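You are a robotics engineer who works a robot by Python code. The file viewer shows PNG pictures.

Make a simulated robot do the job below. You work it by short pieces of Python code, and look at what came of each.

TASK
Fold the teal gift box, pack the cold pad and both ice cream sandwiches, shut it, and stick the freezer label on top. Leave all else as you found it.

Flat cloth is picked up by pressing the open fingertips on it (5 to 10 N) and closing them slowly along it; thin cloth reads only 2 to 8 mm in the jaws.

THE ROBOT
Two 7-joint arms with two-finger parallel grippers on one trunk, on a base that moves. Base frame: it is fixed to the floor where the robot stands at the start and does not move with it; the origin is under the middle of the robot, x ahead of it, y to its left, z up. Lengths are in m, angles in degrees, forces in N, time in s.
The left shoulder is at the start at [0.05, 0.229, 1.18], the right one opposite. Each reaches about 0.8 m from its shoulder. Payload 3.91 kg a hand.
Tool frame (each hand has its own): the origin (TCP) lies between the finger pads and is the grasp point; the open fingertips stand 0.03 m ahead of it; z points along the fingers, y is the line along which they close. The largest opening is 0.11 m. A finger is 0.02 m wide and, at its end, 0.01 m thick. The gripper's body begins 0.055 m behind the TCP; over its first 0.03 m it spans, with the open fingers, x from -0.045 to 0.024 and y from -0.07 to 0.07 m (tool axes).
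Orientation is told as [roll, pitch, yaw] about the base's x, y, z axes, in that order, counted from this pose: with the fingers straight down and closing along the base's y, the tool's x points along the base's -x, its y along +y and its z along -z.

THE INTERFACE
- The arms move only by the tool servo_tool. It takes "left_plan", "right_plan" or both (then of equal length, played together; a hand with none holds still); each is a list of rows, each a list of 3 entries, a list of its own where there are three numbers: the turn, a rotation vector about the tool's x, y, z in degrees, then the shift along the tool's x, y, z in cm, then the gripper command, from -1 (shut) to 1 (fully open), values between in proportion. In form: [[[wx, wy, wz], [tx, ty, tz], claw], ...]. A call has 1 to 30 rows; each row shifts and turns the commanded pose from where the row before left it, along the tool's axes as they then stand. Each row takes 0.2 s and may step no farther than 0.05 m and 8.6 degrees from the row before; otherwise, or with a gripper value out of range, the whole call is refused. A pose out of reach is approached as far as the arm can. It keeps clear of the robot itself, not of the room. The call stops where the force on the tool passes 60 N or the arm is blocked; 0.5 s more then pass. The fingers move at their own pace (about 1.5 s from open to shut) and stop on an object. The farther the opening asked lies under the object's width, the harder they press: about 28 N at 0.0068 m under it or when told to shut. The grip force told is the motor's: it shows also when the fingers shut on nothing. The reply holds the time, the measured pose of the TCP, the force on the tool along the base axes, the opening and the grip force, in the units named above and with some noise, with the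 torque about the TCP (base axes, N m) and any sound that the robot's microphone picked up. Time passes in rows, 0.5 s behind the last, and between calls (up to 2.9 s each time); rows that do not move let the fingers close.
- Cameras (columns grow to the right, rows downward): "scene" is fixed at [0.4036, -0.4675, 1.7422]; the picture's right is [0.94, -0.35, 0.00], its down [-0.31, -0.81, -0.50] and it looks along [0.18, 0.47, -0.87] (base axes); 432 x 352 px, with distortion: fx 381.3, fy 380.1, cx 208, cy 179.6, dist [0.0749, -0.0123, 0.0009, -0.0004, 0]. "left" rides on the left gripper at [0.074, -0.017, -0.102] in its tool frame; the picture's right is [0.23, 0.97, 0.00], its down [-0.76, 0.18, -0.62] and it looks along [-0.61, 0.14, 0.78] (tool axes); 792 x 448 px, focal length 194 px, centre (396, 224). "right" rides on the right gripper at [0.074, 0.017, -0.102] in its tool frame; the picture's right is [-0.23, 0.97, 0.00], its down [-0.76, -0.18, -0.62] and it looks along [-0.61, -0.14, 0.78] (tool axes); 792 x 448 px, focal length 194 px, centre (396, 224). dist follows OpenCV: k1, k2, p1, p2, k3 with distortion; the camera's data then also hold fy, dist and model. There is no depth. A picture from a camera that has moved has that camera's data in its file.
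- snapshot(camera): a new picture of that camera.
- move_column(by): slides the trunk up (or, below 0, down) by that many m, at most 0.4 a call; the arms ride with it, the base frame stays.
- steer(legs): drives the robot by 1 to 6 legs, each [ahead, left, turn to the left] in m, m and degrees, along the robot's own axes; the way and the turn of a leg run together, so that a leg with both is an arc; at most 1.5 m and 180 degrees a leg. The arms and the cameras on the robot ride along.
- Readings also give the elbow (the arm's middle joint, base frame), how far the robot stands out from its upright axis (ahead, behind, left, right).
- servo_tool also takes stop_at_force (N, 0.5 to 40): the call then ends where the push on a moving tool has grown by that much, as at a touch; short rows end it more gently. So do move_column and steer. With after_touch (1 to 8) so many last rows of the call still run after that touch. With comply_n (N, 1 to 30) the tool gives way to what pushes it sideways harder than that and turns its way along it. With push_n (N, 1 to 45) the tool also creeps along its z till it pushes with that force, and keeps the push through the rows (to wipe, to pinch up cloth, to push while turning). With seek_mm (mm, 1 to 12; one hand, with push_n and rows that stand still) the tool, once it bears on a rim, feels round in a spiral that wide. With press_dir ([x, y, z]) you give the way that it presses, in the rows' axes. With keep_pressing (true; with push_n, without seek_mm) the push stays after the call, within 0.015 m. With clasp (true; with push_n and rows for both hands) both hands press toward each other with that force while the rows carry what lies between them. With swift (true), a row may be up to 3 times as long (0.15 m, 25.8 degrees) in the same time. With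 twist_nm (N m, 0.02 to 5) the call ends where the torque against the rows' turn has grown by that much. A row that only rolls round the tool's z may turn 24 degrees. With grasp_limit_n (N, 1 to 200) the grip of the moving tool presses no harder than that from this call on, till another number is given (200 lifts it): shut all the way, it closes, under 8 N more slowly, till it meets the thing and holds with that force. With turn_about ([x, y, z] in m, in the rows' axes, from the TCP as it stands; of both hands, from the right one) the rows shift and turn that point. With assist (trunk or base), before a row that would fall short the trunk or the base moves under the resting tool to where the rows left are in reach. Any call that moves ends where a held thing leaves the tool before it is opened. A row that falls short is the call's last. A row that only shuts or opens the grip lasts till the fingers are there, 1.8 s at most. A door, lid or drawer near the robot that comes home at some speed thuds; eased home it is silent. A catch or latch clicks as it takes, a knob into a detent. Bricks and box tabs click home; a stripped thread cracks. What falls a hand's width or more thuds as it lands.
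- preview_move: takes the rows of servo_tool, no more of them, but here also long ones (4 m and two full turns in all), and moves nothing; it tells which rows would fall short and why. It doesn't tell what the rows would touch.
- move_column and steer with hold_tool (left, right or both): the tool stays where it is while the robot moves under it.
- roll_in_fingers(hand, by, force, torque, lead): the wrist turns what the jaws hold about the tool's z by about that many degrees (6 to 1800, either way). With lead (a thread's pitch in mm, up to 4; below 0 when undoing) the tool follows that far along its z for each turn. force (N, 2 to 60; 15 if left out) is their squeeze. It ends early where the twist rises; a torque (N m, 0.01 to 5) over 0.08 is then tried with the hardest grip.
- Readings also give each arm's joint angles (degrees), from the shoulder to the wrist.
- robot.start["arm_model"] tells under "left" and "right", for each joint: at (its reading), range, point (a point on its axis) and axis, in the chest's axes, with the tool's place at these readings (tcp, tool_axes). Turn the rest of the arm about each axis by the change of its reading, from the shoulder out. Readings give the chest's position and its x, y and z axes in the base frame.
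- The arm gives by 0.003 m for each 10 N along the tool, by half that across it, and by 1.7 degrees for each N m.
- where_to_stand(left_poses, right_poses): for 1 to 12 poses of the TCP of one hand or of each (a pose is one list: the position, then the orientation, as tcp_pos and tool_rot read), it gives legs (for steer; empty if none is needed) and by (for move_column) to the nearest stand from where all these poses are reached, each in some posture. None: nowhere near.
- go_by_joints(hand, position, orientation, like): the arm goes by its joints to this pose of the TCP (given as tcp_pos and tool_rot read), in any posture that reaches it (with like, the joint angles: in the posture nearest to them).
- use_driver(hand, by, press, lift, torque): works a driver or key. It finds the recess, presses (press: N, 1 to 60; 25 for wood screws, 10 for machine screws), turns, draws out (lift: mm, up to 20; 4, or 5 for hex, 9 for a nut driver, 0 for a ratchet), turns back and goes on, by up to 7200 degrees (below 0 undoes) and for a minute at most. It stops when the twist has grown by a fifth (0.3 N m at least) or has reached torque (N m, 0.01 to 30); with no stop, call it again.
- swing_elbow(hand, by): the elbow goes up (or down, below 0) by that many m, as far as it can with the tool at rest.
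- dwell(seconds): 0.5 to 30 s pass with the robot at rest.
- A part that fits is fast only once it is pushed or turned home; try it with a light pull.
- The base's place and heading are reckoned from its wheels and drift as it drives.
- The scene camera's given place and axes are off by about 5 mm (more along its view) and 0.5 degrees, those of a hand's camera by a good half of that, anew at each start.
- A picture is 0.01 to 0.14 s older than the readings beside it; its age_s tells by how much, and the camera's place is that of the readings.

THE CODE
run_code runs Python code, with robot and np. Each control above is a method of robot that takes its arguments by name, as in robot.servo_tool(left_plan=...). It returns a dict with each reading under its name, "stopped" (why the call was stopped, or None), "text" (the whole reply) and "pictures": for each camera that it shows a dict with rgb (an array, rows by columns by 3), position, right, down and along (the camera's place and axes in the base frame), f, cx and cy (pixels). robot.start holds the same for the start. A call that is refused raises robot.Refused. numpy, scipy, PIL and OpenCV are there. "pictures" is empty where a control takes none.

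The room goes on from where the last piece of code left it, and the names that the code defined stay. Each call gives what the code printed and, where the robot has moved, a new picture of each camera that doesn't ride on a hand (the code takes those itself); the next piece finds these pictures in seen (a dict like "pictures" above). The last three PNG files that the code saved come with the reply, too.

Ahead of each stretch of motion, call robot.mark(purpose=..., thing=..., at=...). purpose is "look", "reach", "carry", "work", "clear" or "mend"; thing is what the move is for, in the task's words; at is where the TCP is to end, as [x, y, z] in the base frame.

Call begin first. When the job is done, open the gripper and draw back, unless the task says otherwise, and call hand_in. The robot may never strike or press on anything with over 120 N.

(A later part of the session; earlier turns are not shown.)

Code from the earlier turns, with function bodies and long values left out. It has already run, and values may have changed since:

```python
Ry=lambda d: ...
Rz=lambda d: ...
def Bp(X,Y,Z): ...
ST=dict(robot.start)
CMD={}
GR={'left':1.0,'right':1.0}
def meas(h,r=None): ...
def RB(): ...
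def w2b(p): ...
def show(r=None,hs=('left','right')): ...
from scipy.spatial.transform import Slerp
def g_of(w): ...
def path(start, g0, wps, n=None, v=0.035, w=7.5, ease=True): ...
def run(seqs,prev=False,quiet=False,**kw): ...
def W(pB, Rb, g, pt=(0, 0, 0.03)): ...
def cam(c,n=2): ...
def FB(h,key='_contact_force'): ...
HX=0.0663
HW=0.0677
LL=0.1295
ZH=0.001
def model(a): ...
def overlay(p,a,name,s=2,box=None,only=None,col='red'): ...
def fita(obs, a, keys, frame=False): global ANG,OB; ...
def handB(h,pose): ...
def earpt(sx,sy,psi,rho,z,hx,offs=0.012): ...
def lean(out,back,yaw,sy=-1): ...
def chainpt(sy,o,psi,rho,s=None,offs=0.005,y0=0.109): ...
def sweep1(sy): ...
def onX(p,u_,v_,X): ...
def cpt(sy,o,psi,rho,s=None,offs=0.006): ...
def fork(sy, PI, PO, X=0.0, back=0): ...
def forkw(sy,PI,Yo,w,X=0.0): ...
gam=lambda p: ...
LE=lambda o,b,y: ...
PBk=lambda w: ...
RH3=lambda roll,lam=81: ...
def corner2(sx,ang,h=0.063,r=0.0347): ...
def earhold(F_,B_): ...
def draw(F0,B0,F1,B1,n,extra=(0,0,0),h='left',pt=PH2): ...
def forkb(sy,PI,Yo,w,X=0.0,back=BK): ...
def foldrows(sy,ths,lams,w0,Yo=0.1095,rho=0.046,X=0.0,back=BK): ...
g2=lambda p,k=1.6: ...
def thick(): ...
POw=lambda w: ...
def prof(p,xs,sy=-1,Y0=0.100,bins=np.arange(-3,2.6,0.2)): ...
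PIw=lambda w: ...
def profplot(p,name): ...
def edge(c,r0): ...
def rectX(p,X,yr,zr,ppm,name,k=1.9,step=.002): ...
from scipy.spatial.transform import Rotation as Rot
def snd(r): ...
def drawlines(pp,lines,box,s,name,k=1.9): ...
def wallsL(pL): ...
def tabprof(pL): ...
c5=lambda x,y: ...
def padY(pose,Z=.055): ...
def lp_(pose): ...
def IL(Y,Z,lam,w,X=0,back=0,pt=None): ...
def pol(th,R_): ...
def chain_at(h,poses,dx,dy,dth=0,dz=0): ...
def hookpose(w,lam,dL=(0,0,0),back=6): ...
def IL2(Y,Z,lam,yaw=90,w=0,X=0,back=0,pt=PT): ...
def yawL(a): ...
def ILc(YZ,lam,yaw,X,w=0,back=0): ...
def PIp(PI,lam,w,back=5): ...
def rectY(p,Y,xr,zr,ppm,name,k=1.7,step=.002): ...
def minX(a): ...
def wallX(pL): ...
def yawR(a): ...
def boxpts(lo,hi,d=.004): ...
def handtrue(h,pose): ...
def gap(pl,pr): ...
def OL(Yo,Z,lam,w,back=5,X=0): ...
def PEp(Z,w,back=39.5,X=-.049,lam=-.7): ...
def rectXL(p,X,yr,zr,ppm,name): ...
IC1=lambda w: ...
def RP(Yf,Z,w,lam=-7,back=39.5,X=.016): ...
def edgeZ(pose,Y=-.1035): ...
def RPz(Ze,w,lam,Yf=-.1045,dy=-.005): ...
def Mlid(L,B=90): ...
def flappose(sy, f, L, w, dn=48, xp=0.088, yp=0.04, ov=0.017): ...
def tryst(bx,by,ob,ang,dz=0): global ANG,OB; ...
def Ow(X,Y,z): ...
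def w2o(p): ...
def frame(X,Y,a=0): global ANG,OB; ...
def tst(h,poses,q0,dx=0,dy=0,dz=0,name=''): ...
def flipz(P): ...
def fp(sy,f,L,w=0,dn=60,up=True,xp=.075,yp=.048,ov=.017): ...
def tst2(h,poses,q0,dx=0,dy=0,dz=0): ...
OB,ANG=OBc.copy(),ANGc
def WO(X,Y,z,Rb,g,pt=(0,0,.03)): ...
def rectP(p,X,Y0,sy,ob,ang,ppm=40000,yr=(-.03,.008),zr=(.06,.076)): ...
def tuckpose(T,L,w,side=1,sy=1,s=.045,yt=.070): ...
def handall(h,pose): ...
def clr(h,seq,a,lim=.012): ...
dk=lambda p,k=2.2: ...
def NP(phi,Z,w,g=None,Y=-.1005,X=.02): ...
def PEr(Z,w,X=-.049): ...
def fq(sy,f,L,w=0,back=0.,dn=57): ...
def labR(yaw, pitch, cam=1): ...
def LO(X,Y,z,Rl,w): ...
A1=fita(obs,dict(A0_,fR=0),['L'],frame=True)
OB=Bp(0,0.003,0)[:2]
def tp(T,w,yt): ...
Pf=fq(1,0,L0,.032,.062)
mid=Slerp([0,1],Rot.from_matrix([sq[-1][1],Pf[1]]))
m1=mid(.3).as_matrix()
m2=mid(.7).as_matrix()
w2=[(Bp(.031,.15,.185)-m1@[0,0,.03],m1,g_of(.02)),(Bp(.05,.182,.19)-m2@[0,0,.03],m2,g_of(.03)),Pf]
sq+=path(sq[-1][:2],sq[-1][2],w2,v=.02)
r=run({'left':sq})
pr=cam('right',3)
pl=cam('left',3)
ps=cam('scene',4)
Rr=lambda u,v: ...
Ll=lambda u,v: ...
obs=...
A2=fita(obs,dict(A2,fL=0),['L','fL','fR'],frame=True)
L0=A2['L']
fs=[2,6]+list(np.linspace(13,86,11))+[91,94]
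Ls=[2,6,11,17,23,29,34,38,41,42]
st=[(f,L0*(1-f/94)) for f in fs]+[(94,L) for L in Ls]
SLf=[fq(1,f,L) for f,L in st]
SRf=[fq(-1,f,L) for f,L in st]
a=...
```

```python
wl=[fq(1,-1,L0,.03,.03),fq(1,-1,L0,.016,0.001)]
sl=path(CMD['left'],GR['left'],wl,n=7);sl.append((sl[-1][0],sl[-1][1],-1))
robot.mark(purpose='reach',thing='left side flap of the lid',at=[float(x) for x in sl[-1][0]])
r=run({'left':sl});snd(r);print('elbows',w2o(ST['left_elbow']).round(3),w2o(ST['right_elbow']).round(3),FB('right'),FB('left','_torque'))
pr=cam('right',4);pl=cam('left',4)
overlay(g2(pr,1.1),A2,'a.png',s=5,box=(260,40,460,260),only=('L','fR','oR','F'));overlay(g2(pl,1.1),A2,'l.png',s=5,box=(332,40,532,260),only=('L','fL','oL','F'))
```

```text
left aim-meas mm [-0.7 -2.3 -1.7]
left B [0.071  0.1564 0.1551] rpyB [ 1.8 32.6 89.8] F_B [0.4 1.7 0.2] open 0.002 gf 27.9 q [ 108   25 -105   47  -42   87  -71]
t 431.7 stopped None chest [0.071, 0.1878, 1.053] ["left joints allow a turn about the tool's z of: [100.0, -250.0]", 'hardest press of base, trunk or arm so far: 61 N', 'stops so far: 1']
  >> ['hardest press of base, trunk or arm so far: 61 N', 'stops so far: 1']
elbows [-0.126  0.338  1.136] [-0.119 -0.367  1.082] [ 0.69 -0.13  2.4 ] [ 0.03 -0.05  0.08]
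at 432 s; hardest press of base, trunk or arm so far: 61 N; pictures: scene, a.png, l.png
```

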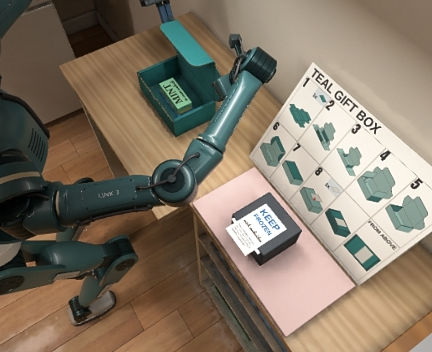

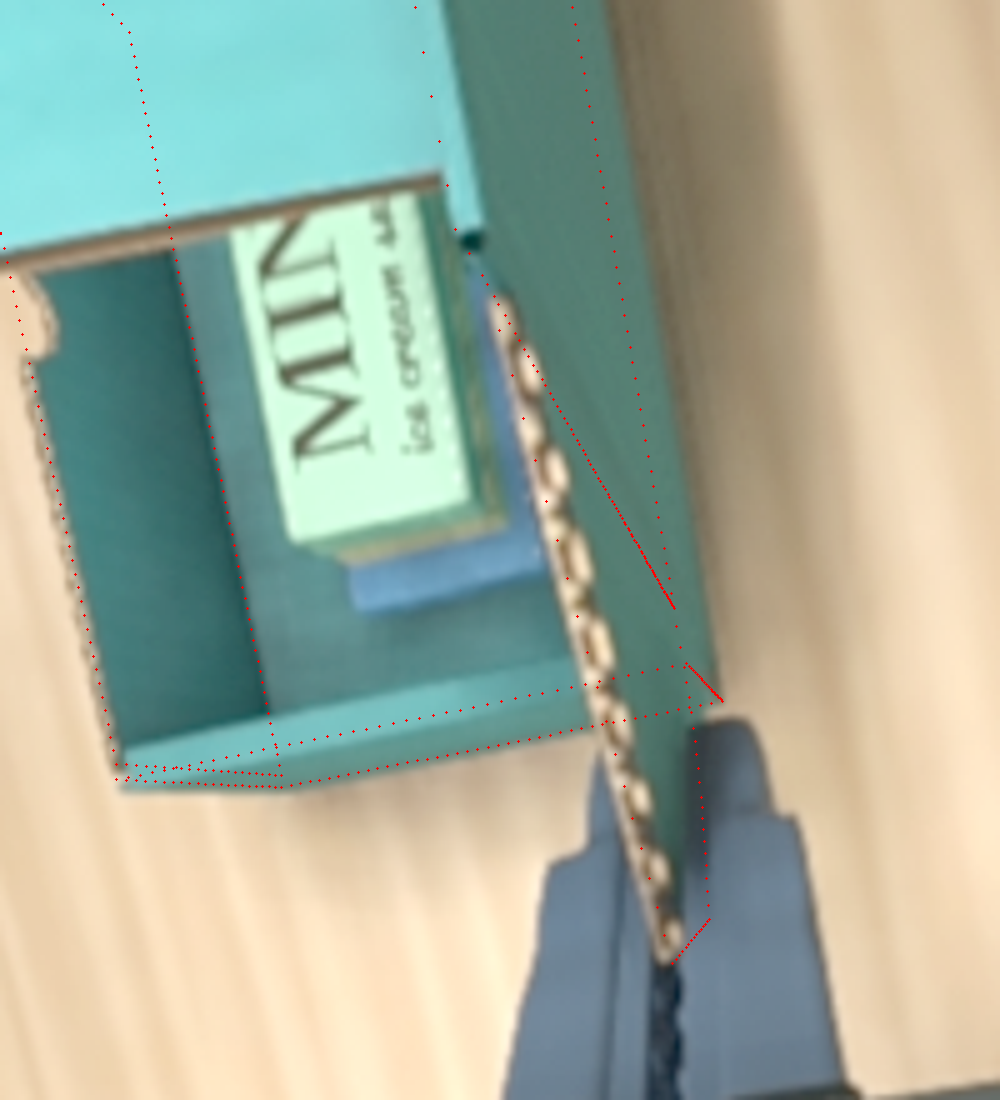

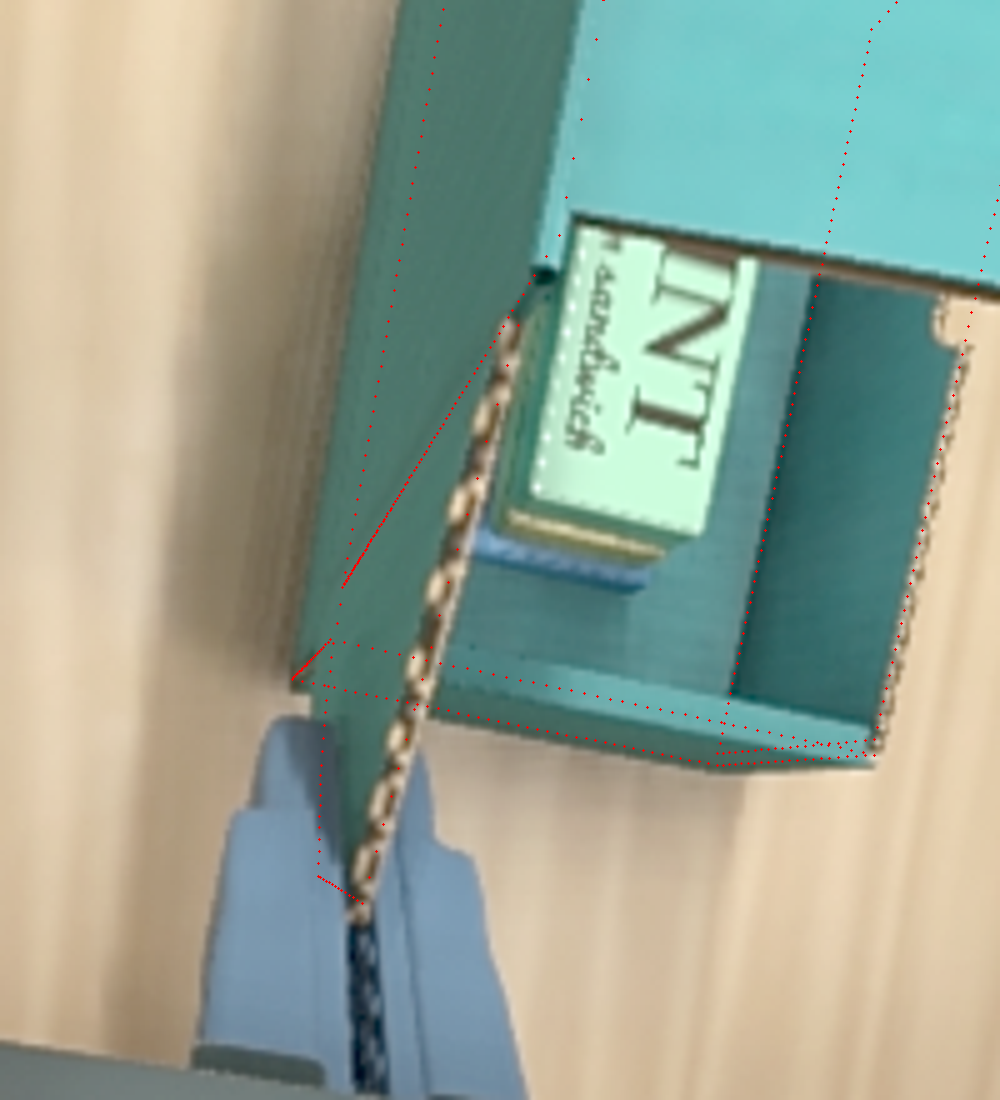

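```python
P0={h:meas(h) for h in('left','right')}
ML=model(dict(B=90,L=L0))['_L'];ex=RB()@ML[:3,0];hinge=Bp(HX,0,ZH+HW);ey=RB()@[0,1,0]
def FP(h,f,L,g=-1,dz=0,back=0.):
    sy=1 if h=='left' else -1;c=hinge+sy*.0975*ey;p,R=P0[h]
    Q=Rot.from_rotvec(ex*np.radians(sy*f)).as_matrix();p=c+Q@(p-c);R=Q@R
    Q=Rot.from_rotvec(-ey*np.radians(L-L0)).as_matrix();p=hinge+Q@(p-hinge);R=Q@R
    return (p+np.array([0,0,dz])-R@[0,0,back],R,g)
for h,sy in(('left',1),('right',-1)):
    print(h,w2b(FP(h,94,0)[0]),w2b(fq(sy,94,0)[0]),np.degrees(Rot.from_matrix(FP(h,94,0)[1]@fq(sy,94,0)[1].T).as_rotvec()).round(1),((CMD[h][0]-P0[h][0])*1000).round(1))
    CMD[h]=P0[h]
fs=[2,6]+list(np.linspace(13,87,11))+[92,95]
sq={h:[FP(h,f,L0*(1-f/95),dz=-.001*f/95) for f in fs] for h in P0}
r=run(sq,prev=True)
if 'every row' in r['text'] and abs(w2b(sq['left'][-1][0])[1]-.093)<.01:
    robot.mark(purpose='work',thing='side flaps of the lid (fold them in)',at=[float(x) for x in sq['right'][-1][0]])
    r=run(sq);print('elbows',w2o(ST['left_elbow']).round(3),w2o(ST['right_elbow']).round(3),FB('left','_torque'),FB('right','_torque'))
    pr=cam('right',3);pl=cam('left',3);ps=cam('scene',3);A3=dict(A2,fL=95,fR=95,L=0)
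    overlay(g2(pr,1.3),A3,'a.png',s=2,only=('L','fR','oR','F','T','sR'));overlay(g2(pl,1.3),A3,'l.png',s=2,only=('L','fL','oL','F','T','sL'));overlay(ps,A3,'b.png',s=7,box=(120,0,250,150),only=('F','B','L','T','fR','fL','oR'))
```

```text
left [0.0074 0.095  0.1552] [0.0094 0.0925 0.1526] [ 0.4  0.5 -1.1] [-0.2 -2.4 -1.7]
right [ 0.015  -0.0967  0.1513] [ 0.0094 -0.0925  0.1526] [-0.5 -0.1  1.2] [ 0.9 -4.2  1.4]
every row is in reach
left aim-meas mm [ 0.5  1.2 -0.1]
right aim-meas mm [ 0.8 -0.5 -0.1]
left B [0.0069 0.0928 0.1543] rpyB [  -0.4   32.8 -176.4] F_B [ 0.7 -1.6  1.9] open 0.0021 gf 27.8 q [ 135   20 -126   99  -82   59   74]
right B [ 0.0142 -0.0953  0.1504] rpyB [ -0.1  33.4 176.7] F_B [-0.9  3.7  0.5] open 0.0026 gf 28.5 q [ 106   30  -90   99 -107   87   74]
t 435.0 stopped None chest [0.0722, 0.1871, 1.0532] ["left joints allow a turn about the tool's z of: [240.0, -100.0]", "right joints allow a turn about the tool's z of: [100.0, -250.0]", 'hardest press of base, trunk or arm so far: 61 N', 'stops so far: 1']
elbows [-0.187  0.319  1.257] [-0.134 -0.367  1.131] [-0.35 -0.08 -0.19] [ 0.23 -0.04  0.27]
at 435 s; hardest press of base, trunk or arm so far: 61 N; pictures: scene, a.png, l.png, b.png
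```

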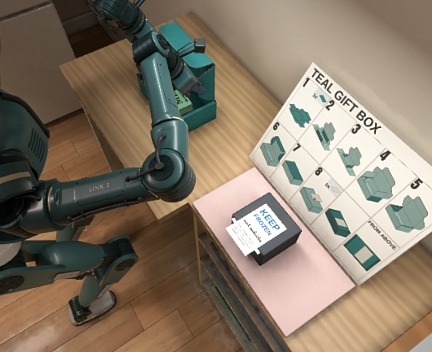

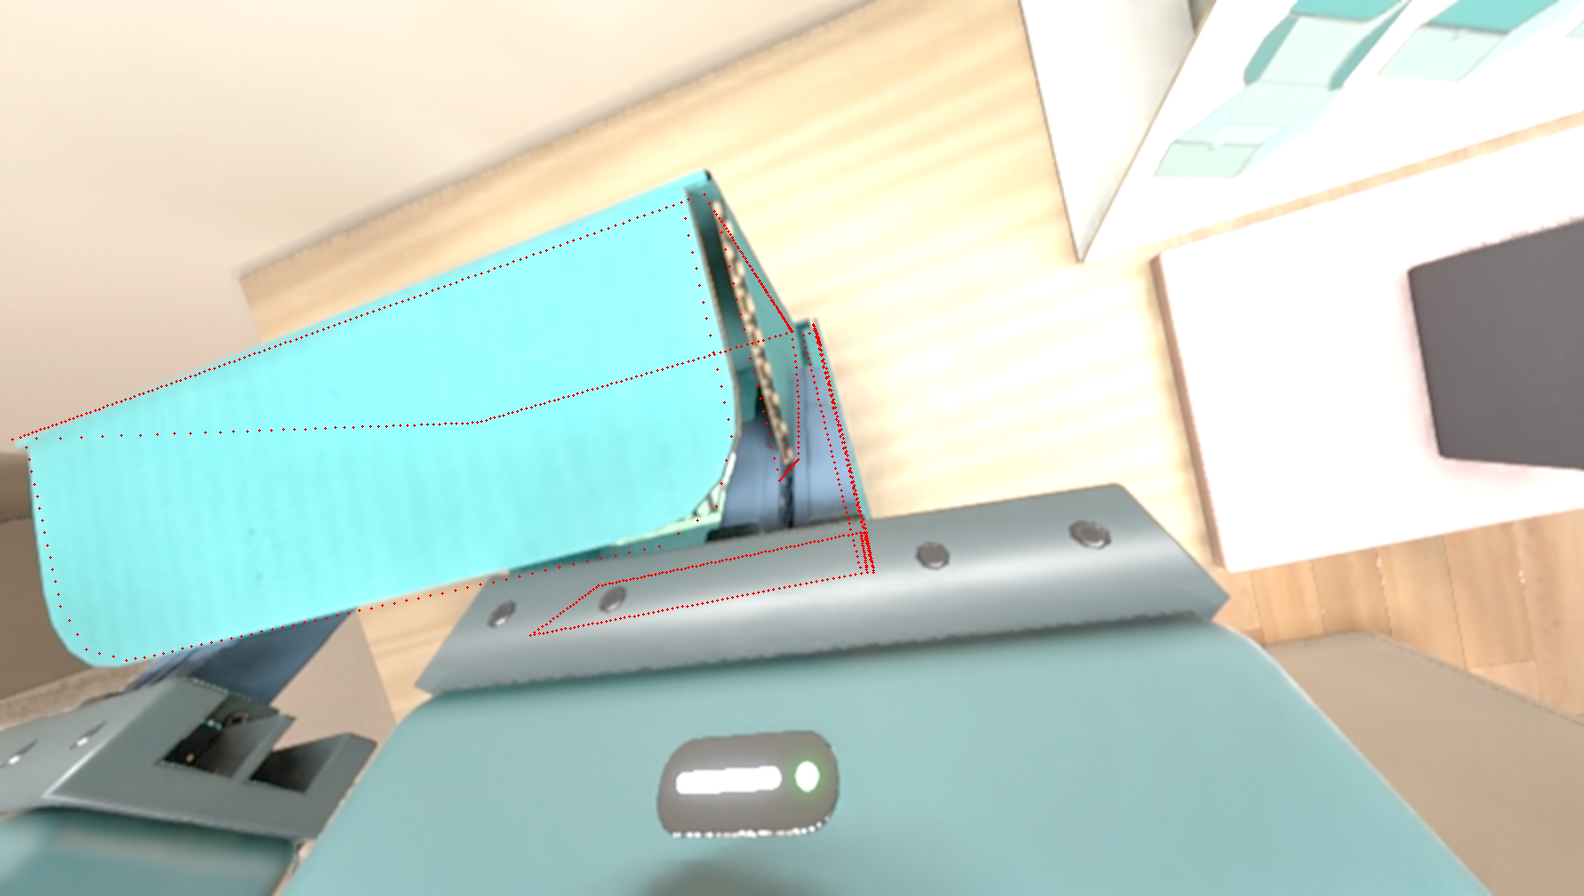

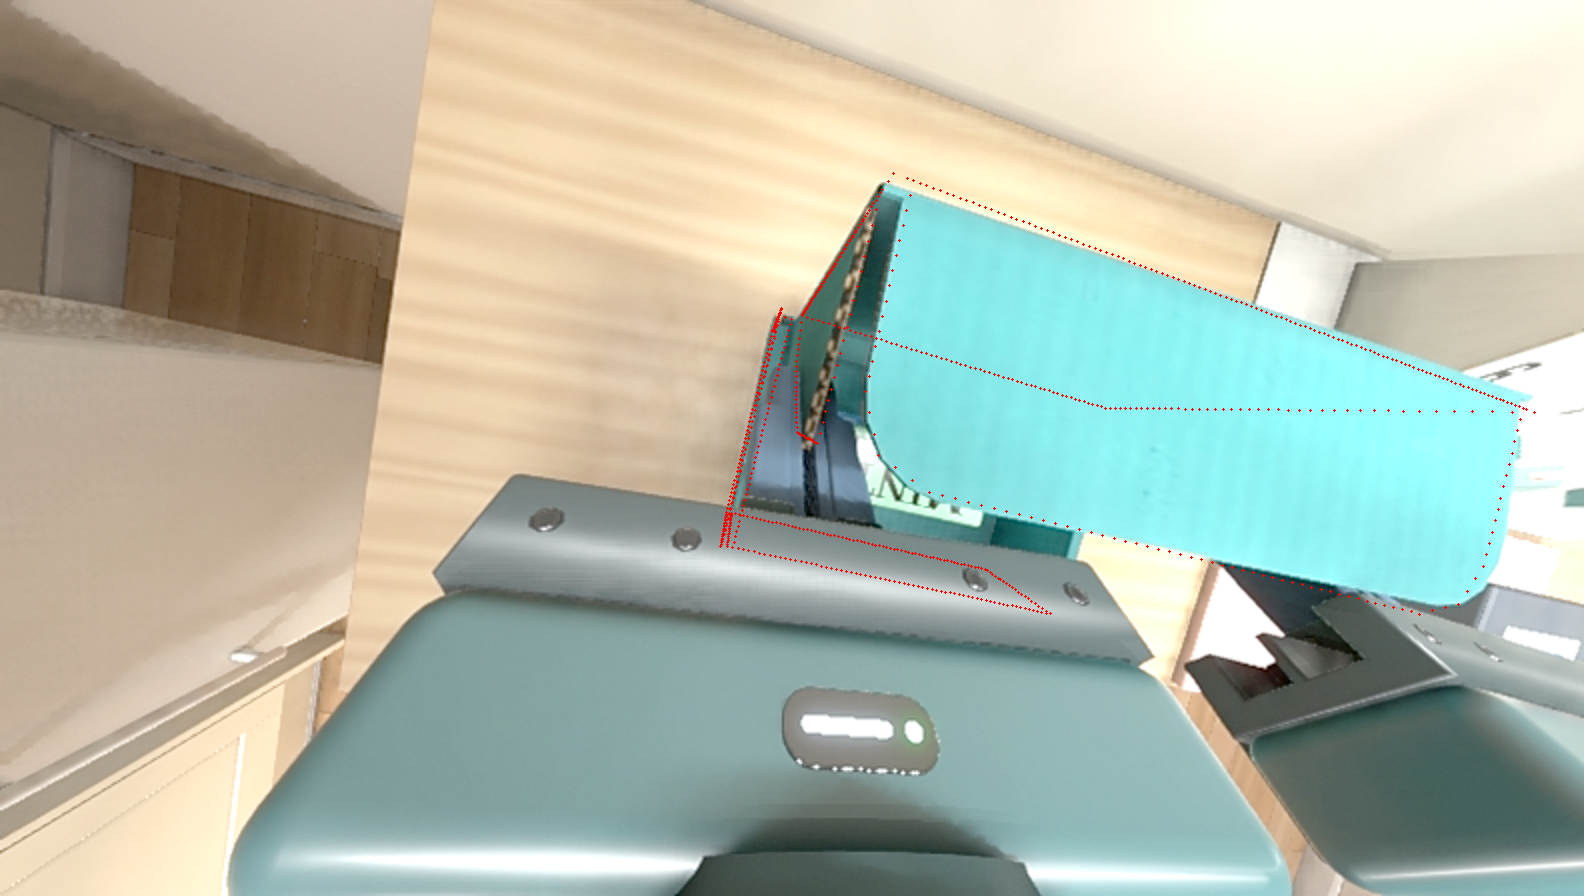

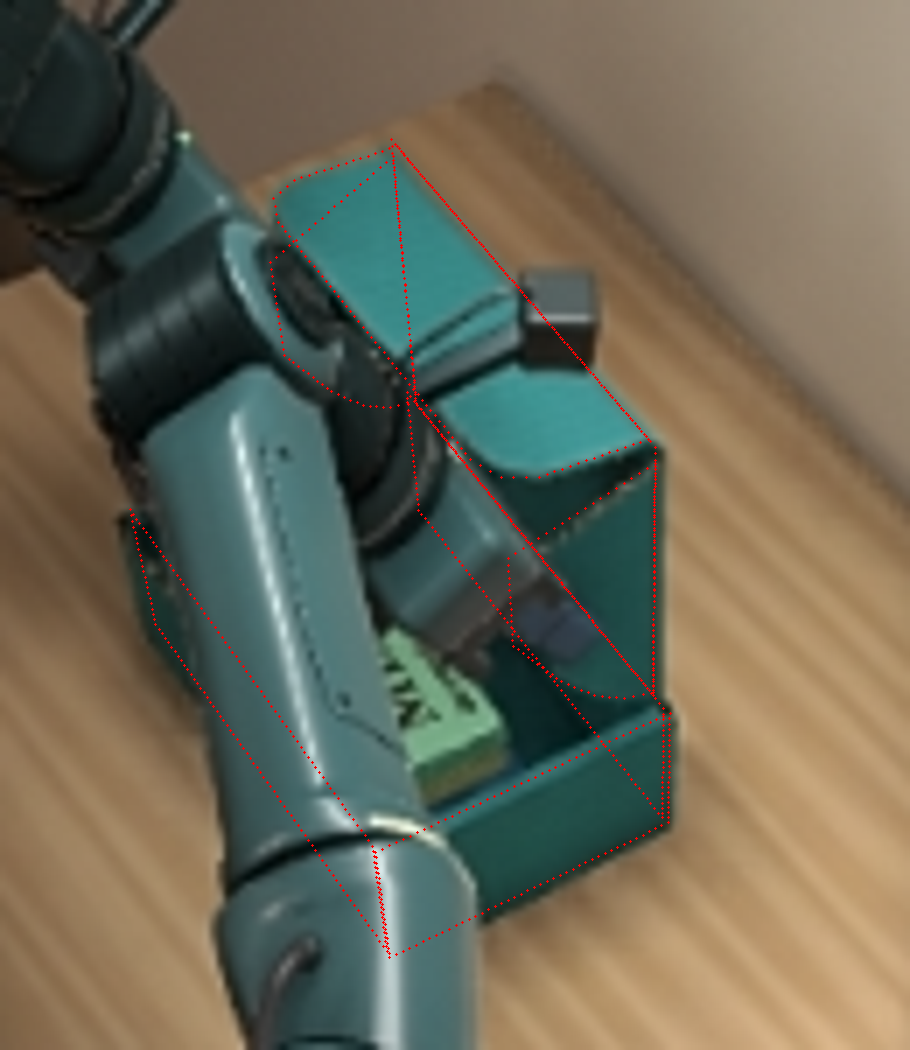

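```python
obs=[(pr,'L',1,708/2,176/2),(pr,'L',2,17/2,447/2),(pr,'fR',5,790/2,468/2),(pr,'oR',2,812/2,322/2),(pl,'L',2,881/2,187/2),(pl,'L',1,1530/2,398/2),(pl,'fL',5,807/2,447/2),(pl,'oL',2,778/2,318/2),
     (ps,'F',2,120+121/7,515/7),(ps,'oR',3,120+671/7,826/7)]
A3=fita(obs,A3,['L','fL','fR'],frame=True);print(A3,OB,ANG)
show()
hinge=Bp(HX,0,ZH+HW);ey=RB()@[0,1,0];L0=A3['L'];ex=RB()@model(dict(B=90,L=L0))['_L'][:3,0]
P0={h:(CMD[h][0].copy(),CMD[h][1].copy()) for h in P0}
yw={h:np.degrees(np.arctan2(*(RB().T@meas(h)[1][:,2])[[1,0]])) for h in P0};print('finger yaw',yw)
df={'left':5-yw['left'],'right':5+yw['right']};print(df)
Ls=[1.5,5,10,16,22,27.5,32.5,36.5,39.5,41.5,42]
sq={h:[FP(h,df[h]*min(1,(i+1)/3),L,dz=-.001*L/42) for i,L in enumerate(Ls)] for h in P0}
for h in P0: clr(h,[(a,b,g_of(.003)) for a,b,_ in sq[h][-3::2]],[dict(A3,L=L,fL=95,fR=95) for L in Ls[-3::2]],.01)
r=run(sq,prev=True)
```

```text
res px [-4.9  1.1 -0.7  1.1  0.1  0.6  0.1 -0.2  4.  -1.1  4.   1.6 -0.5  2.4  0.5 -0.6  0.4  0.6 -0.  -0.7] frame [-1.3426 -1.9561  1.642 ]
{'F': 90, 'B': 90, 'L': -0.9, 'fR': 92.8, 'eBR': 88, 'eFR': 88, 'oR': 90, 'sR': 90, 'iR': 90, 'eBL': 90, 'eFL': 90, 'oL': 90, 'sL': 90, 'iL': 90, 'T': 85, 'fL': 90.8} [0.5854 0.2958] 12.416352824705658
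left B [0.0113 0.0942 0.1543] rpyB [  -0.4   32.8 -178. ] F_B [ 0.7 -1.6  1.9] open 0.0021 gf 27.8 q [ 135   20 -126   99  -82   59   74]
right B [ 0.0132 -0.094   0.1504] rpyB [ -0.1  33.4 175.1] F_B [-0.8  3.8  0.5] open 0.0026 gf 28.5 q [ 106   30  -90   99 -107   87   74]
t 435.0 stopped None chest [0.0722, 0.1871, 1.0532] ["left joints allow a turn about the tool's z of: [240.0, -100.0]", "right joints allow a turn about the tool's z of: [100.0, -250.0]", 'hardest press of base, trunk or arm so far: 61 N', 'stops so far: 1']
finger yaw {'left': np.float64(2.7220231991628565), 'right': np.float64(-4.734693850689108)}
{'left': np.float64(2.2779768008371435), 'right': np.float64(0.26530614931089236)}
0 [-0.002  0.095  0.089] ['body-T 8', 'f+1-T 8', 'f+1-fL 0', 'f-1-fL 3', 'f-1-sL 10']
1 [-0.003  0.095  0.086] ['body-T 8', 'f+1-T 8', 'f+1-fL 0', 'f-1-fL 3', 'f-1-oL 7', 'f-1-sL 7', 'f-1-iL 7']
0 [ 0.002 -0.096  0.087] ['body-T 3', 'f+1-fR 4', 'f+1-oR 8', 'f+1-sR 8', 'f+1-iR 9', 'f-1-T 8', 'f-1-fR 1']
1 [ 0.001 -0.096  0.085] ['body-T 3', 'f+1-fR 4', 'f+1-oR 5', 'f+1-sR 5', 'f+1-iR 6', 'f-1-T 8', 'f-1-fR 1', 'f-1-sR 10', 'f-1-iR 10']
every row is in reach
at 435 s; hardest press of base, trunk or arm so far: 61 N; pictures: scene
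```

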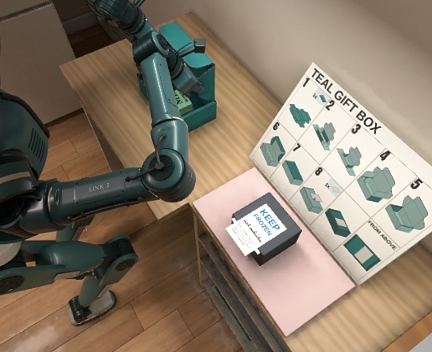

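```python
robot.mark(purpose='work',thing='lid of the teal gift box (swing it so the side flaps go inside the walls)',at=[float(x) for x in sq['right'][-1][0]])
r=run({h:s[:6] for h,s in sq.items()});el=[w2o(ST[h+'_elbow']).round(3) for h in P0];print('elbows',el,FB('left','_torque'),FB('right','_torque'))
if not r['stopped'] and min(e[2] for e in el)>1.03 and max(np.linalg.norm(FB(h)) for h in P0)<9:
    r=run({h:s[6:] for h,s in sq.items()});el=[w2o(ST[h+'_elbow']).round(3) for h in P0];print('elbows',el,FB('left','_torque'),FB('right','_torque'));A3['L']=42
else: A3['L']=27.5
pr=cam('right',3);pl=cam('left',3);ps=cam('scene',3);A3.update(fL=93,fR=93)
overlay(g2(pr,1.3),A3,'a.png',s=2,only=('L','fR','oR','T','sR'));overlay(g2(pl,1.3),A3,'l.png',s=2,only=('L','fL','oL','T','sL'));overlay(ps,A3,'b.png',s=7,box=(120,0,250,150),only=('F','B','L','T','fR','fL','oR'))
```

```text
left aim-meas mm [0.7 1.5 0.4]
right aim-meas mm [-0.6 -0.4 -0.8]
left B [-0.0228  0.0917  0.117 ] rpyB [   3.9   60.8 -173.1] F_B [ 0.2 -3.3  3.1] open 0.0021 gf 27.8 q [ 132   20 -130  123 -132   68  123]
right B [-0.0179 -0.0939  0.1158] rpyB [ -5.2  61.3 170.6] F_B [0.7 2.3 0.6] open 0.0025 gf 28.3 q [ 103   34 -100  124 -144   88  101]
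t 436.8 stopped None chest [0.071, 0.1875, 1.0525] ["left joints allow a turn about the tool's z of: [310.0, -100.0]", "right joints allow a turn about the tool's z of: [100.0, -310.0]", 'hardest press of base, trunk or arm so far: 61 N', 'stops so far: 1']
elbows [array([-0.171,  0.315,  1.242]), array([-0.136, -0.387,  1.11 ])] [-0.11 -0.06 -0.33] [ 0.16 -0.13  0.32]
left aim-meas mm [ 0.5  1.4 -0. ]
right aim-meas mm [-0.  -0.8  0.4]
left B [-0.0322  0.0918  0.0934] rpyB [  10.    75.2 -166.9] F_B [-0.6 -1.6  1.6] open 0.002 gf 28.2 q [ 124   14 -135  128 -153   85  140]
right B [-0.0275 -0.0935  0.0915] rpyB [-14.2  75.5 162.5] F_B [1.2 5.2 3.1] open 0.0026 gf 28.2 q [ 106   29 -118  128 -165   92  120]
t 438.4 stopped None chest [0.0712, 0.1879, 1.056] ["left joints allow a turn about the tool's z of: [320.0, -50.0]", "right joints allow a turn about the tool's z of: [50.0, -320.0]", 'hardest press of base, trunk or arm so far: 61 N', 'stops so far: 1']
elbows [array([-0.145,  0.288,  1.216]), array([-0.134, -0.369,  1.123])] [-0.07 -0.03 -0.36] [-0.11 -0.06  0.37]
at 438 s; hardest press of base, trunk or arm so far: 61 N; pictures: scene, a.png, l.png, b.png
```

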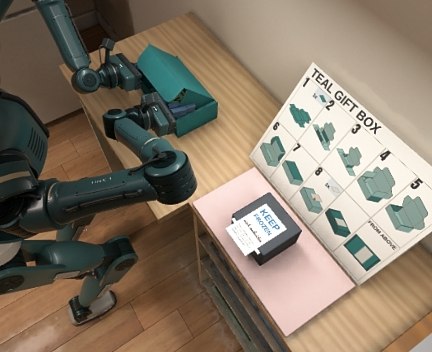

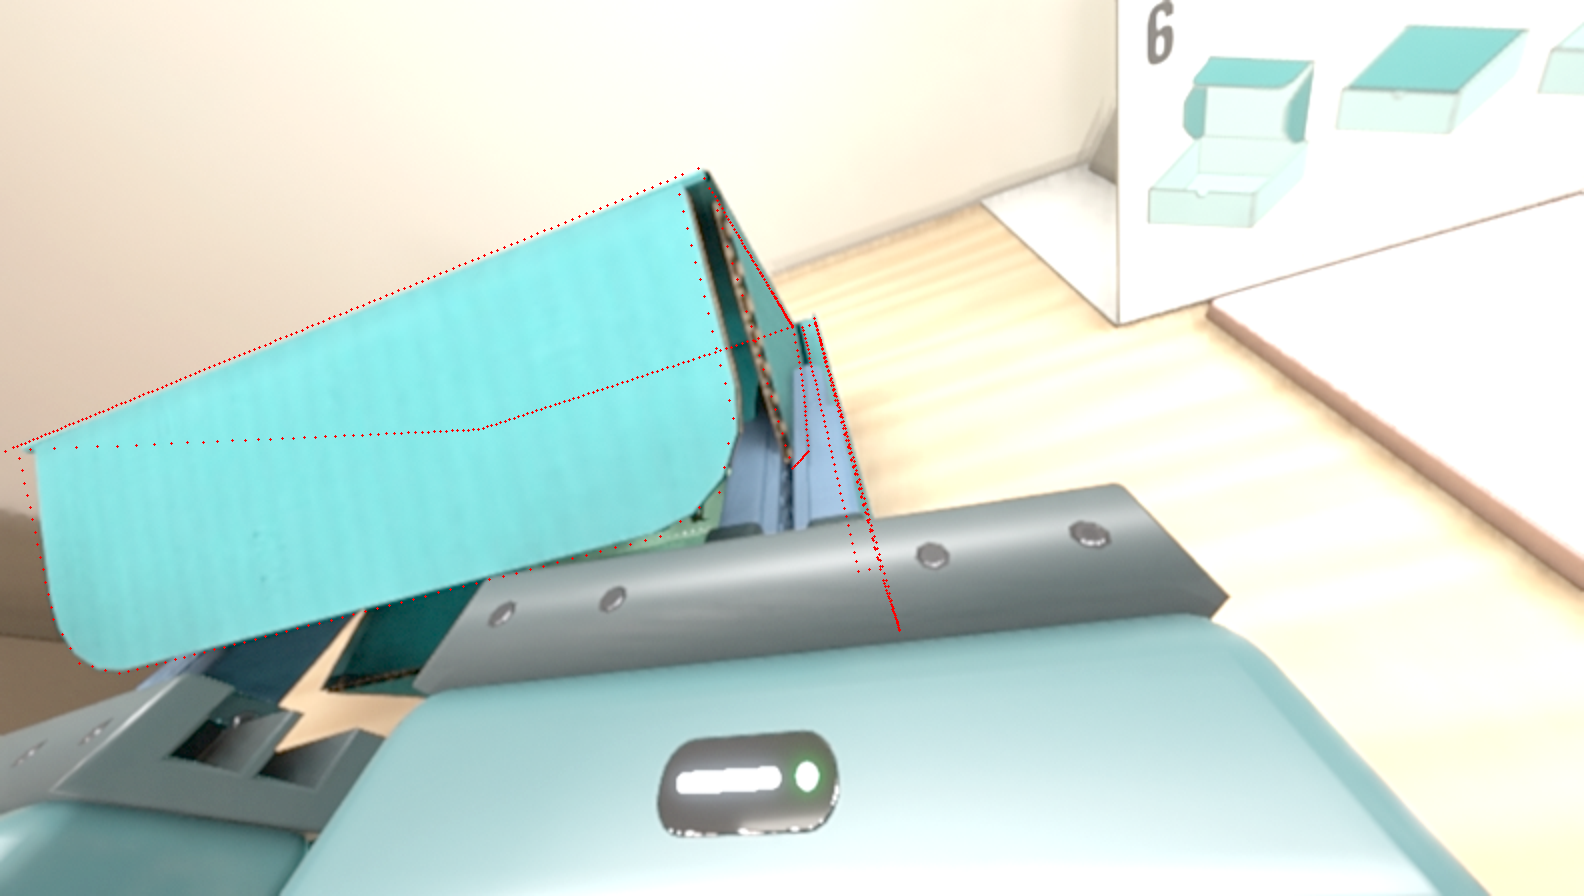

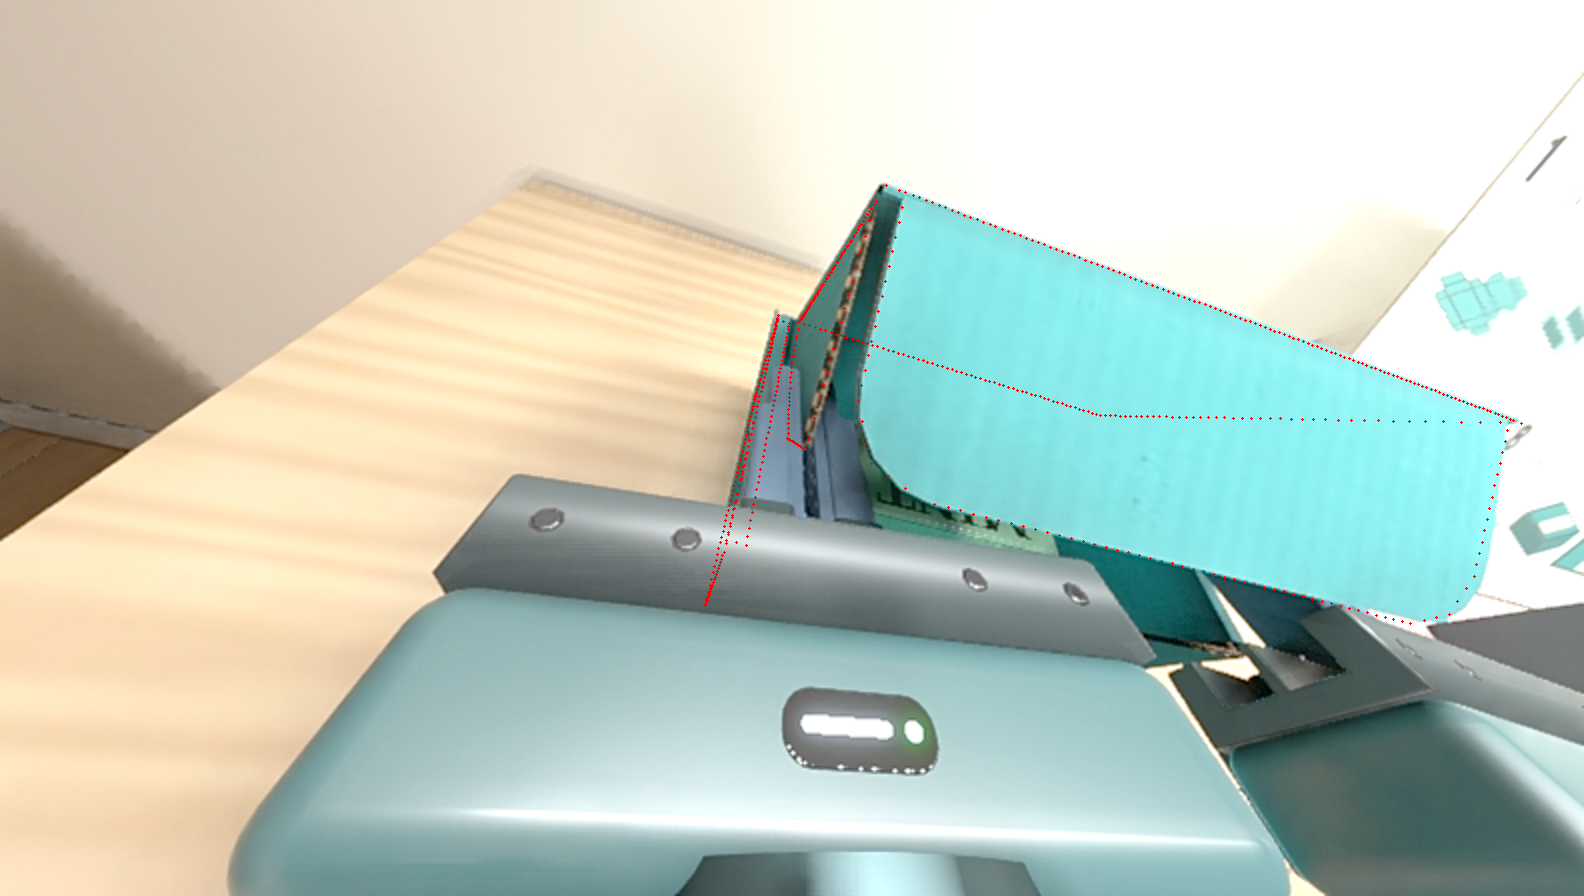

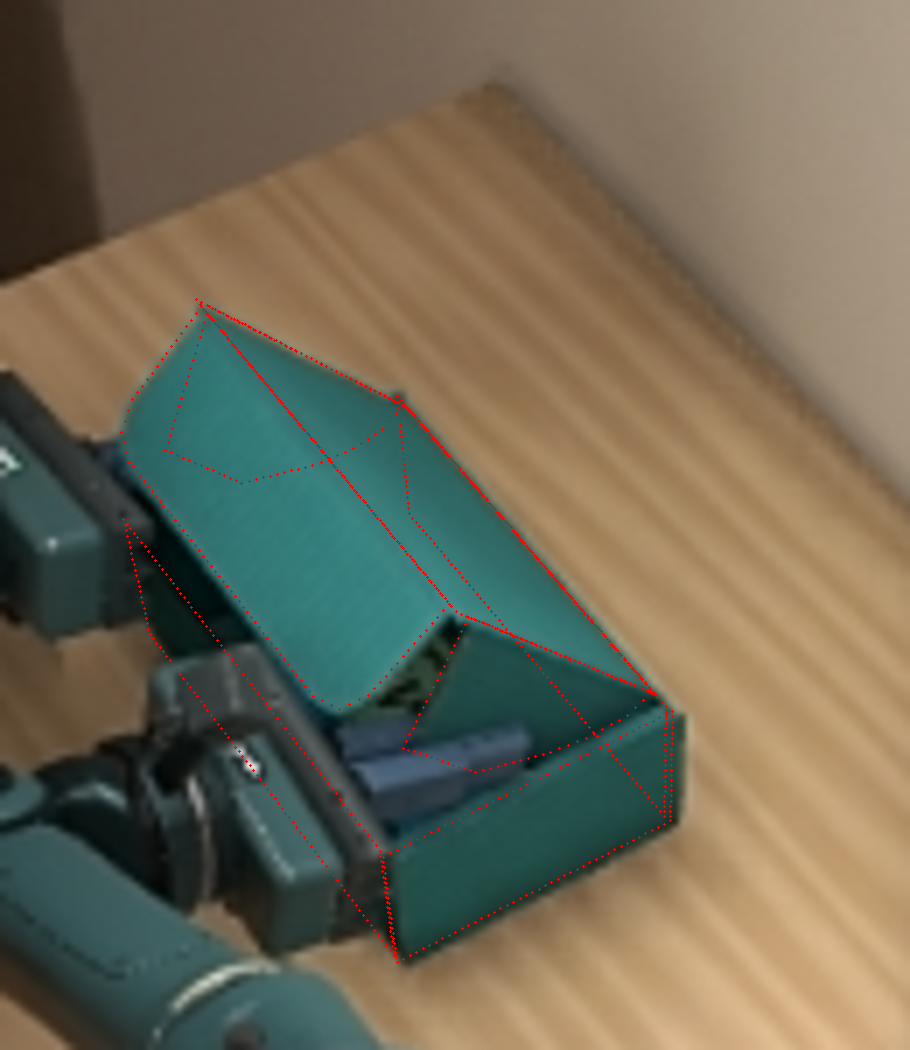

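```python
def VG(L,T,beta,s=.039,Y=0.0,slackF=0.,slackR=0.,up=0.):
    # left hand astride the lid's front crease: front fingertip on the tuck flap, rear fingertip on the lid
    rad=np.radians;H=np.array([HX,ZH+HW]);eL=np.array([-np.sin(rad(L)),np.cos(rad(L))]);nL=np.array([np.cos(rad(L)),np.sin(rad(L))])
    eT=np.array([-np.sin(rad(L+T)),np.cos(rad(L+T))]);nT=np.array([np.cos(rad(L+T)),np.sin(rad(L+T))])
    C=H+LL*eL+s*eT+.0015*nT;c=np.array([np.cos(rad(beta)),np.sin(rad(beta))]);w=(.0015-(C-H)@nL)/(c@nL)
    D=C+w*c;C2=C-slackF*c;D2=D+slackR*c;m=(C2+D2)/2+up*np.array([-c[1],c[0]])
    VG.info=(C.round(4),D.round(4),round(w,4),round(float((D-H)@eL),3))
    return W((m[0],Y,m[1]),Ry(-beta)@Rz(90),g_of(w+slackF+slackR))
for x in((42,86,8),(44,98,12),(47,108,16),(54,115,21),(62,116,25),(68,113,27)):
    VG(*x);print(x,VG.info)
Pm={h:meas(h) for h in P0};g1=g_of(.014);ex_=RB()@[1,0,0];uz=np.array([0,0,1.])
def outp(h,b,o,u,g=g1):
    sy=1 if h=='left' else -1;p,R=Pm[h];return (p-ex_*b+ey*sy*o+uz*u,R,g)
sq1={h:[outp(h,0,.003,.001),outp(h,.004,.003,.002),outp(h,.018,.003,.005),outp(h,.036,.003,.009),outp(h,.05,.004,.012)] for h in P0}
for h in P0: clr(h,sq1[h][1:],A3,.008)
run(sq1,prev=True)
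wl=[W((-.058,.13,.105),lean(6,66,178,1),g_of(.02)),W((-.065,.15,.16),lean(8,40,150,1),g_of(.045)),W((-.045,.06,.20),Ry(-14)@Rz(100),g_of(.075)),VG(42,86,8,slackF=.015,slackR=.015,up=.04)]
wr=[W((-.055,-.13,.10),Rz(12)@lean(0,72,-180),g_of(.02)),W((-.085,-.17,.11),Rz(60)@lean(0,66,-180),g_of(.03))]
sl=path(sq1['left'][-1][:2],g1,wl,v=.03);sr=path(sq1['right'][-1][:2],g1,wr,n=len(sl))
clr('left',sl,A3,.012);clr('right',sr[:8],A3,.012);print([gap(a,b) for a,b in zip(sl[::3],sr[::3])])
tst('left',sl[::4]+[VG(47,108,16),VG(68,113,27)],ST['left_joint angles']);tst('right',sr[::4],ST['right_joint angles'])
run({'left':sq1['left']+sl,'right':sq1['right']+sr},prev=True);
```

```text
(42, 86, 8) (array([-0.052 ,  0.1421]), array([-0.0039,  0.1489]), np.float64(0.0486), 0.107)
(44, 98, 12) (array([-0.0489,  0.132 ]), array([-0.0023,  0.1419]), np.float64(0.0476), 0.1)
(47, 108, 16) (array([-0.0463,  0.1223]), array([-0.0025,  0.1349]), np.float64(0.0456), 0.095)
(54, 115, 21) (array([-0.0474,  0.1068]), array([-0.0057,  0.1228]), np.float64(0.0447), 0.09)
(62, 116, 25) (array([-0.0509,  0.0906]), array([-0.0087,  0.1103]), np.float64(0.0466), 0.086)
(68, 113, 27) (array([-0.0546,  0.0782]), array([-0.0097,  0.101 ]), np.float64(0.0503), 0.083)
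0 [-0.007  0.096  0.088] ['f+1-T 8', 'f+1-fL 5']
1 [-0.021  0.096  0.091] ['f+1-fL 5']
2 [-0.039  0.096  0.095] ['f+1-fL 4']
3 [-0.053  0.097  0.098] ['f+1-fL 6']
0 [-0.002 -0.098  0.086] ['f+1-oR 7', 'f+1-sR 7', 'f+1-iR 8', 'f-1-T 8', 'f-1-fR 3']
1 [-0.016 -0.098  0.089] ['f-1-fR 3']
2 [-0.034 -0.098  0.093] ['f-1-fR 2']
3 [-0.048 -0.099  0.096] ['f-1-fR 2']
every row is in reach
0 [-0.055  0.107  0.099] ['f+1-fL 7']
1 [-0.057  0.125  0.103] []
2 [-0.059  0.134  0.11 ] []
3 [-0.06   0.14   0.121] []
4 [-0.061  0.145  0.134] []
5 [-0.062  0.148  0.146] []
6 [-0.064  0.15   0.156] []
7 [-0.065  0.149  0.163] []
8 [-0.066  0.146  0.17 ] []
9 [-0.064  0.139  0.177] []
10 [-0.062  0.129  0.183] []
11 [-0.06   0.118  0.189] []
12 [-0.056  0.104  0.194] []
13 [-0.052  0.09   0.197] []
14 [-0.048  0.074  0.2  ] []
15 [-0.045  0.058  0.2  ] []
16 [-0.04   0.033  0.195] []
17 [-0.036  0.011  0.188] []
18 [-0.034 -0.     0.185] []
0 [-0.049 -0.102  0.097] ['f-1-fR 2']
1 [-0.05  -0.108  0.097] ['f-1-fR 3']
2 [-0.051 -0.116  0.098] ['f-1-fR 7']
3 [-0.053 -0.123  0.099] []
4 [-0.054 -0.128  0.1  ] []
5 [-0.056 -0.133  0.101] []
6 [-0.058 -0.137  0.102] []
7 [-0.06  -0.142  0.102] []
[0.0882, 0.174, 0.2223, 0.2411, 0.2264, 0.2029, 0.1571]
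    left [ 114   28 -120  139 -156   97  124] err 0.000 marg 4(j4) elb [-0.14  0.36  1.16] wr [-0.19  0.09  1.02]
    left [ 110   52  -94  138 -126   80   78] err 0.000 marg 6(j4) elb [-0.21  0.46  1.13] wr [-0.16  0.16  1.12]
    left [118  49 -89 123 -95  82  39] err 0.000 marg 21(j4) elb [-0.21  0.45  1.16] wr [-0.12  0.16  1.21]
    left [123  35 -93 104 -78  86   7] err 0.000 marg 28(j6) elb [-0.18  0.39  1.2 ] wr [-0.07  0.12  1.26]
    left [125  15 -99  81 -67  91 -21] err 0.000 marg 23(j6) elb [-0.15  0.29  1.23] wr [-0.01  0.03  1.27]
    left [117  12 -99  85 -78  84 -18] err 0.000 marg 30(j6) elb [-0.13  0.27  1.19] wr [-0.01 -0.01  1.2 ]
    left [ 114   14 -101   99  -95   79   -4] err 0.000 marg 35(j6) elb [-0.12  0.28  1.18] wr [-0.06 -0.01  1.15]
    right [ 112   28 -122  139 -161   98  125] err 0.000 marg 2(j5) elb [-0.14 -0.36  1.15] wr [-0.19 -0.1   1.01]
    right [  91   55  -98  143 -163   78   92] err 0.040 marg 1(j4) elb [-0.21 -0.48  1.06] wr [-0.18 -0.18  1.03]
    right [  59   70  -62  143 -155   52   63] err 0.008 marg 1(j4) elb [-0.29 -0.52  1.  ] wr [-0.17 -0.25  1.04]
    right [  57   81  -57  138 -122   29   30] err 0.000 marg 6(j4) elb [-0.34 -0.54  1.03] wr [-0.15 -0.3   1.05]
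    right [ 59  83 -57 128 -69  30 -24] err 0.000 marg 15(j4) elb [-0.35 -0.54  1.04] wr [-0.12 -0.34  1.06]
right hand would fall short: row 10, 11, 12, 13, 14, 15, 16, 17, 18, 19, 20, 21, 22 (row 10: joint 3, 4, 5 at its end (1 is at the shoulder); short by 0.009 m and 4.0 degrees; another posture of the arm reaches the last pose; with assist the robot looks for a place from which the rows are in reach)
at 438 s; hardest press of base, trunk or arm so far: 61 N; pictures: scene
```

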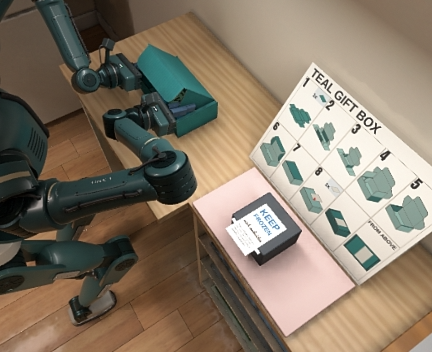

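```python
wr=[W((-.05,-.128,.101),Rz(2)@lean(0,68,-180),g_of(.016)),W((-.038,-.165,.112),Rz(25)@lean(0,52,-180),g_of(.025)),W((-.045,-.18,.105),Rz(72)@lean(0,55,-180),g_of(.03))]
sr=path(sq1['right'][-1][:2],g1,wr,n=len(sl))
clr('right',sr[:10],A3,.012);print([gap(a,b) for a,b in zip(sl[::3],sr[::3])]);tst('right',sr[::3],ST['right_joint angles'])
r=run({'left':sq1['left']+sl,'right':sq1['right']+sr},prev=True)
robot.mark(purpose='clear',thing='side flaps of the lid',at=[float(x) for x in sq1['right'][-1][0]])
r=run(sq1);print('elbows',[w2o(ST[h+'_elbow']).round(3) for h in P0])
pr=cam('right',3);pl=cam('left',3);ps=cam('scene',3);A3.update(fL=88,fR=88)
overlay(g2(pr,1.2),A3,'a.png',s=2,only=('L','fR','oR','T','sR'));overlay(g2(pl,1.2),A3,'l.png',s=2,only=('L','fL','oL','T','sL'));overlay(ps,A3,'b.png',s=7,box=(120,0,250,150),only=('F','B','L','T','fR','oR'))
```

```text
0 [-0.049 -0.104  0.097] ['f-1-fR 2']
1 [-0.05  -0.116  0.099] ['f-1-fR 6']
2 [-0.05  -0.128  0.101] []
3 [-0.048 -0.137  0.104] []
4 [-0.046 -0.145  0.107] []
5 [-0.043 -0.152  0.109] []
6 [-0.04  -0.158  0.111] []
7 [-0.038 -0.163  0.112] []
8 [-0.038 -0.166  0.112] []
9 [-0.038 -0.169  0.112] []
[0.09, 0.1827, 0.2291, 0.2516, 0.2375, 0.1848, 0.1307]
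    right [ 112   29 -121  139 -160   97  124] err 0.000 marg 4(j5) elb [-0.14 -0.37  1.15] wr [-0.19 -0.11  1.02]
    right [  98   52  -98  142 -154   82   91] err 0.000 marg 2(j4) elb [-0.2  -0.46  1.08] wr [-0.17 -0.17  1.06]
    right [  91   64  -82  137 -133   65   63] err 0.000 marg 7(j4) elb [-0.25 -0.5   1.06] wr [-0.14 -0.22  1.09]
    right [  86   69  -75  130 -111   54   36] err 0.000 marg 14(j4) elb [-0.27 -0.52  1.05] wr [-0.11 -0.27  1.11]
    right [ 81  73 -70 122 -89  48   3] err 0.000 marg 21(j4) elb [-0.29 -0.52  1.05] wr [-0.09 -0.31  1.1 ]
    right [ 76  72 -66 113 -68  52 -27] err 0.000 marg 30(j4) elb [-0.29 -0.52  1.04] wr [-0.05 -0.35  1.1 ]
    right [ 73  69 -63 106 -58  58 -43] err 0.000 marg 37(j4) elb [-0.28 -0.52  1.03] wr [-0.03 -0.36  1.09]
every row is in reach
left aim-meas mm [ 1.2 -0.4 -0.3]
right aim-meas mm [-0.3  1.1 -0.3]
left B [-0.0834  0.0962  0.1057] rpyB [   8.9   74.9 -167.8] F_B [-1.4 -0.9  0.3] open 0.0144 gf 0.0 q [ 128   14 -132  137 -148   92  142]
right B [-0.0772 -0.0986  0.1038] rpyB [-14.5  75.5 162.5] F_B [ 0.1 -1.  -0.3] open 0.0142 gf 0.0 q [ 108   29 -117  138 -162  100  122]
t 439.7 stopped None chest [0.072, 0.1879, 1.0545] ["left joints allow a turn about the tool's z of: [340.0, -60.0]", "right joints allow a turn about the tool's z of: [50.0, -330.0]", 'hardest press of base, trunk or arm so far: 61 N', 'stops so far: 1']
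elbows [array([-0.153,  0.284,  1.232]), array([-0.131, -0.367,  1.135])]
at 440 s; hardest press of base, trunk or arm so far: 61 N; pictures: scene, a.png, l.png, b.png
```

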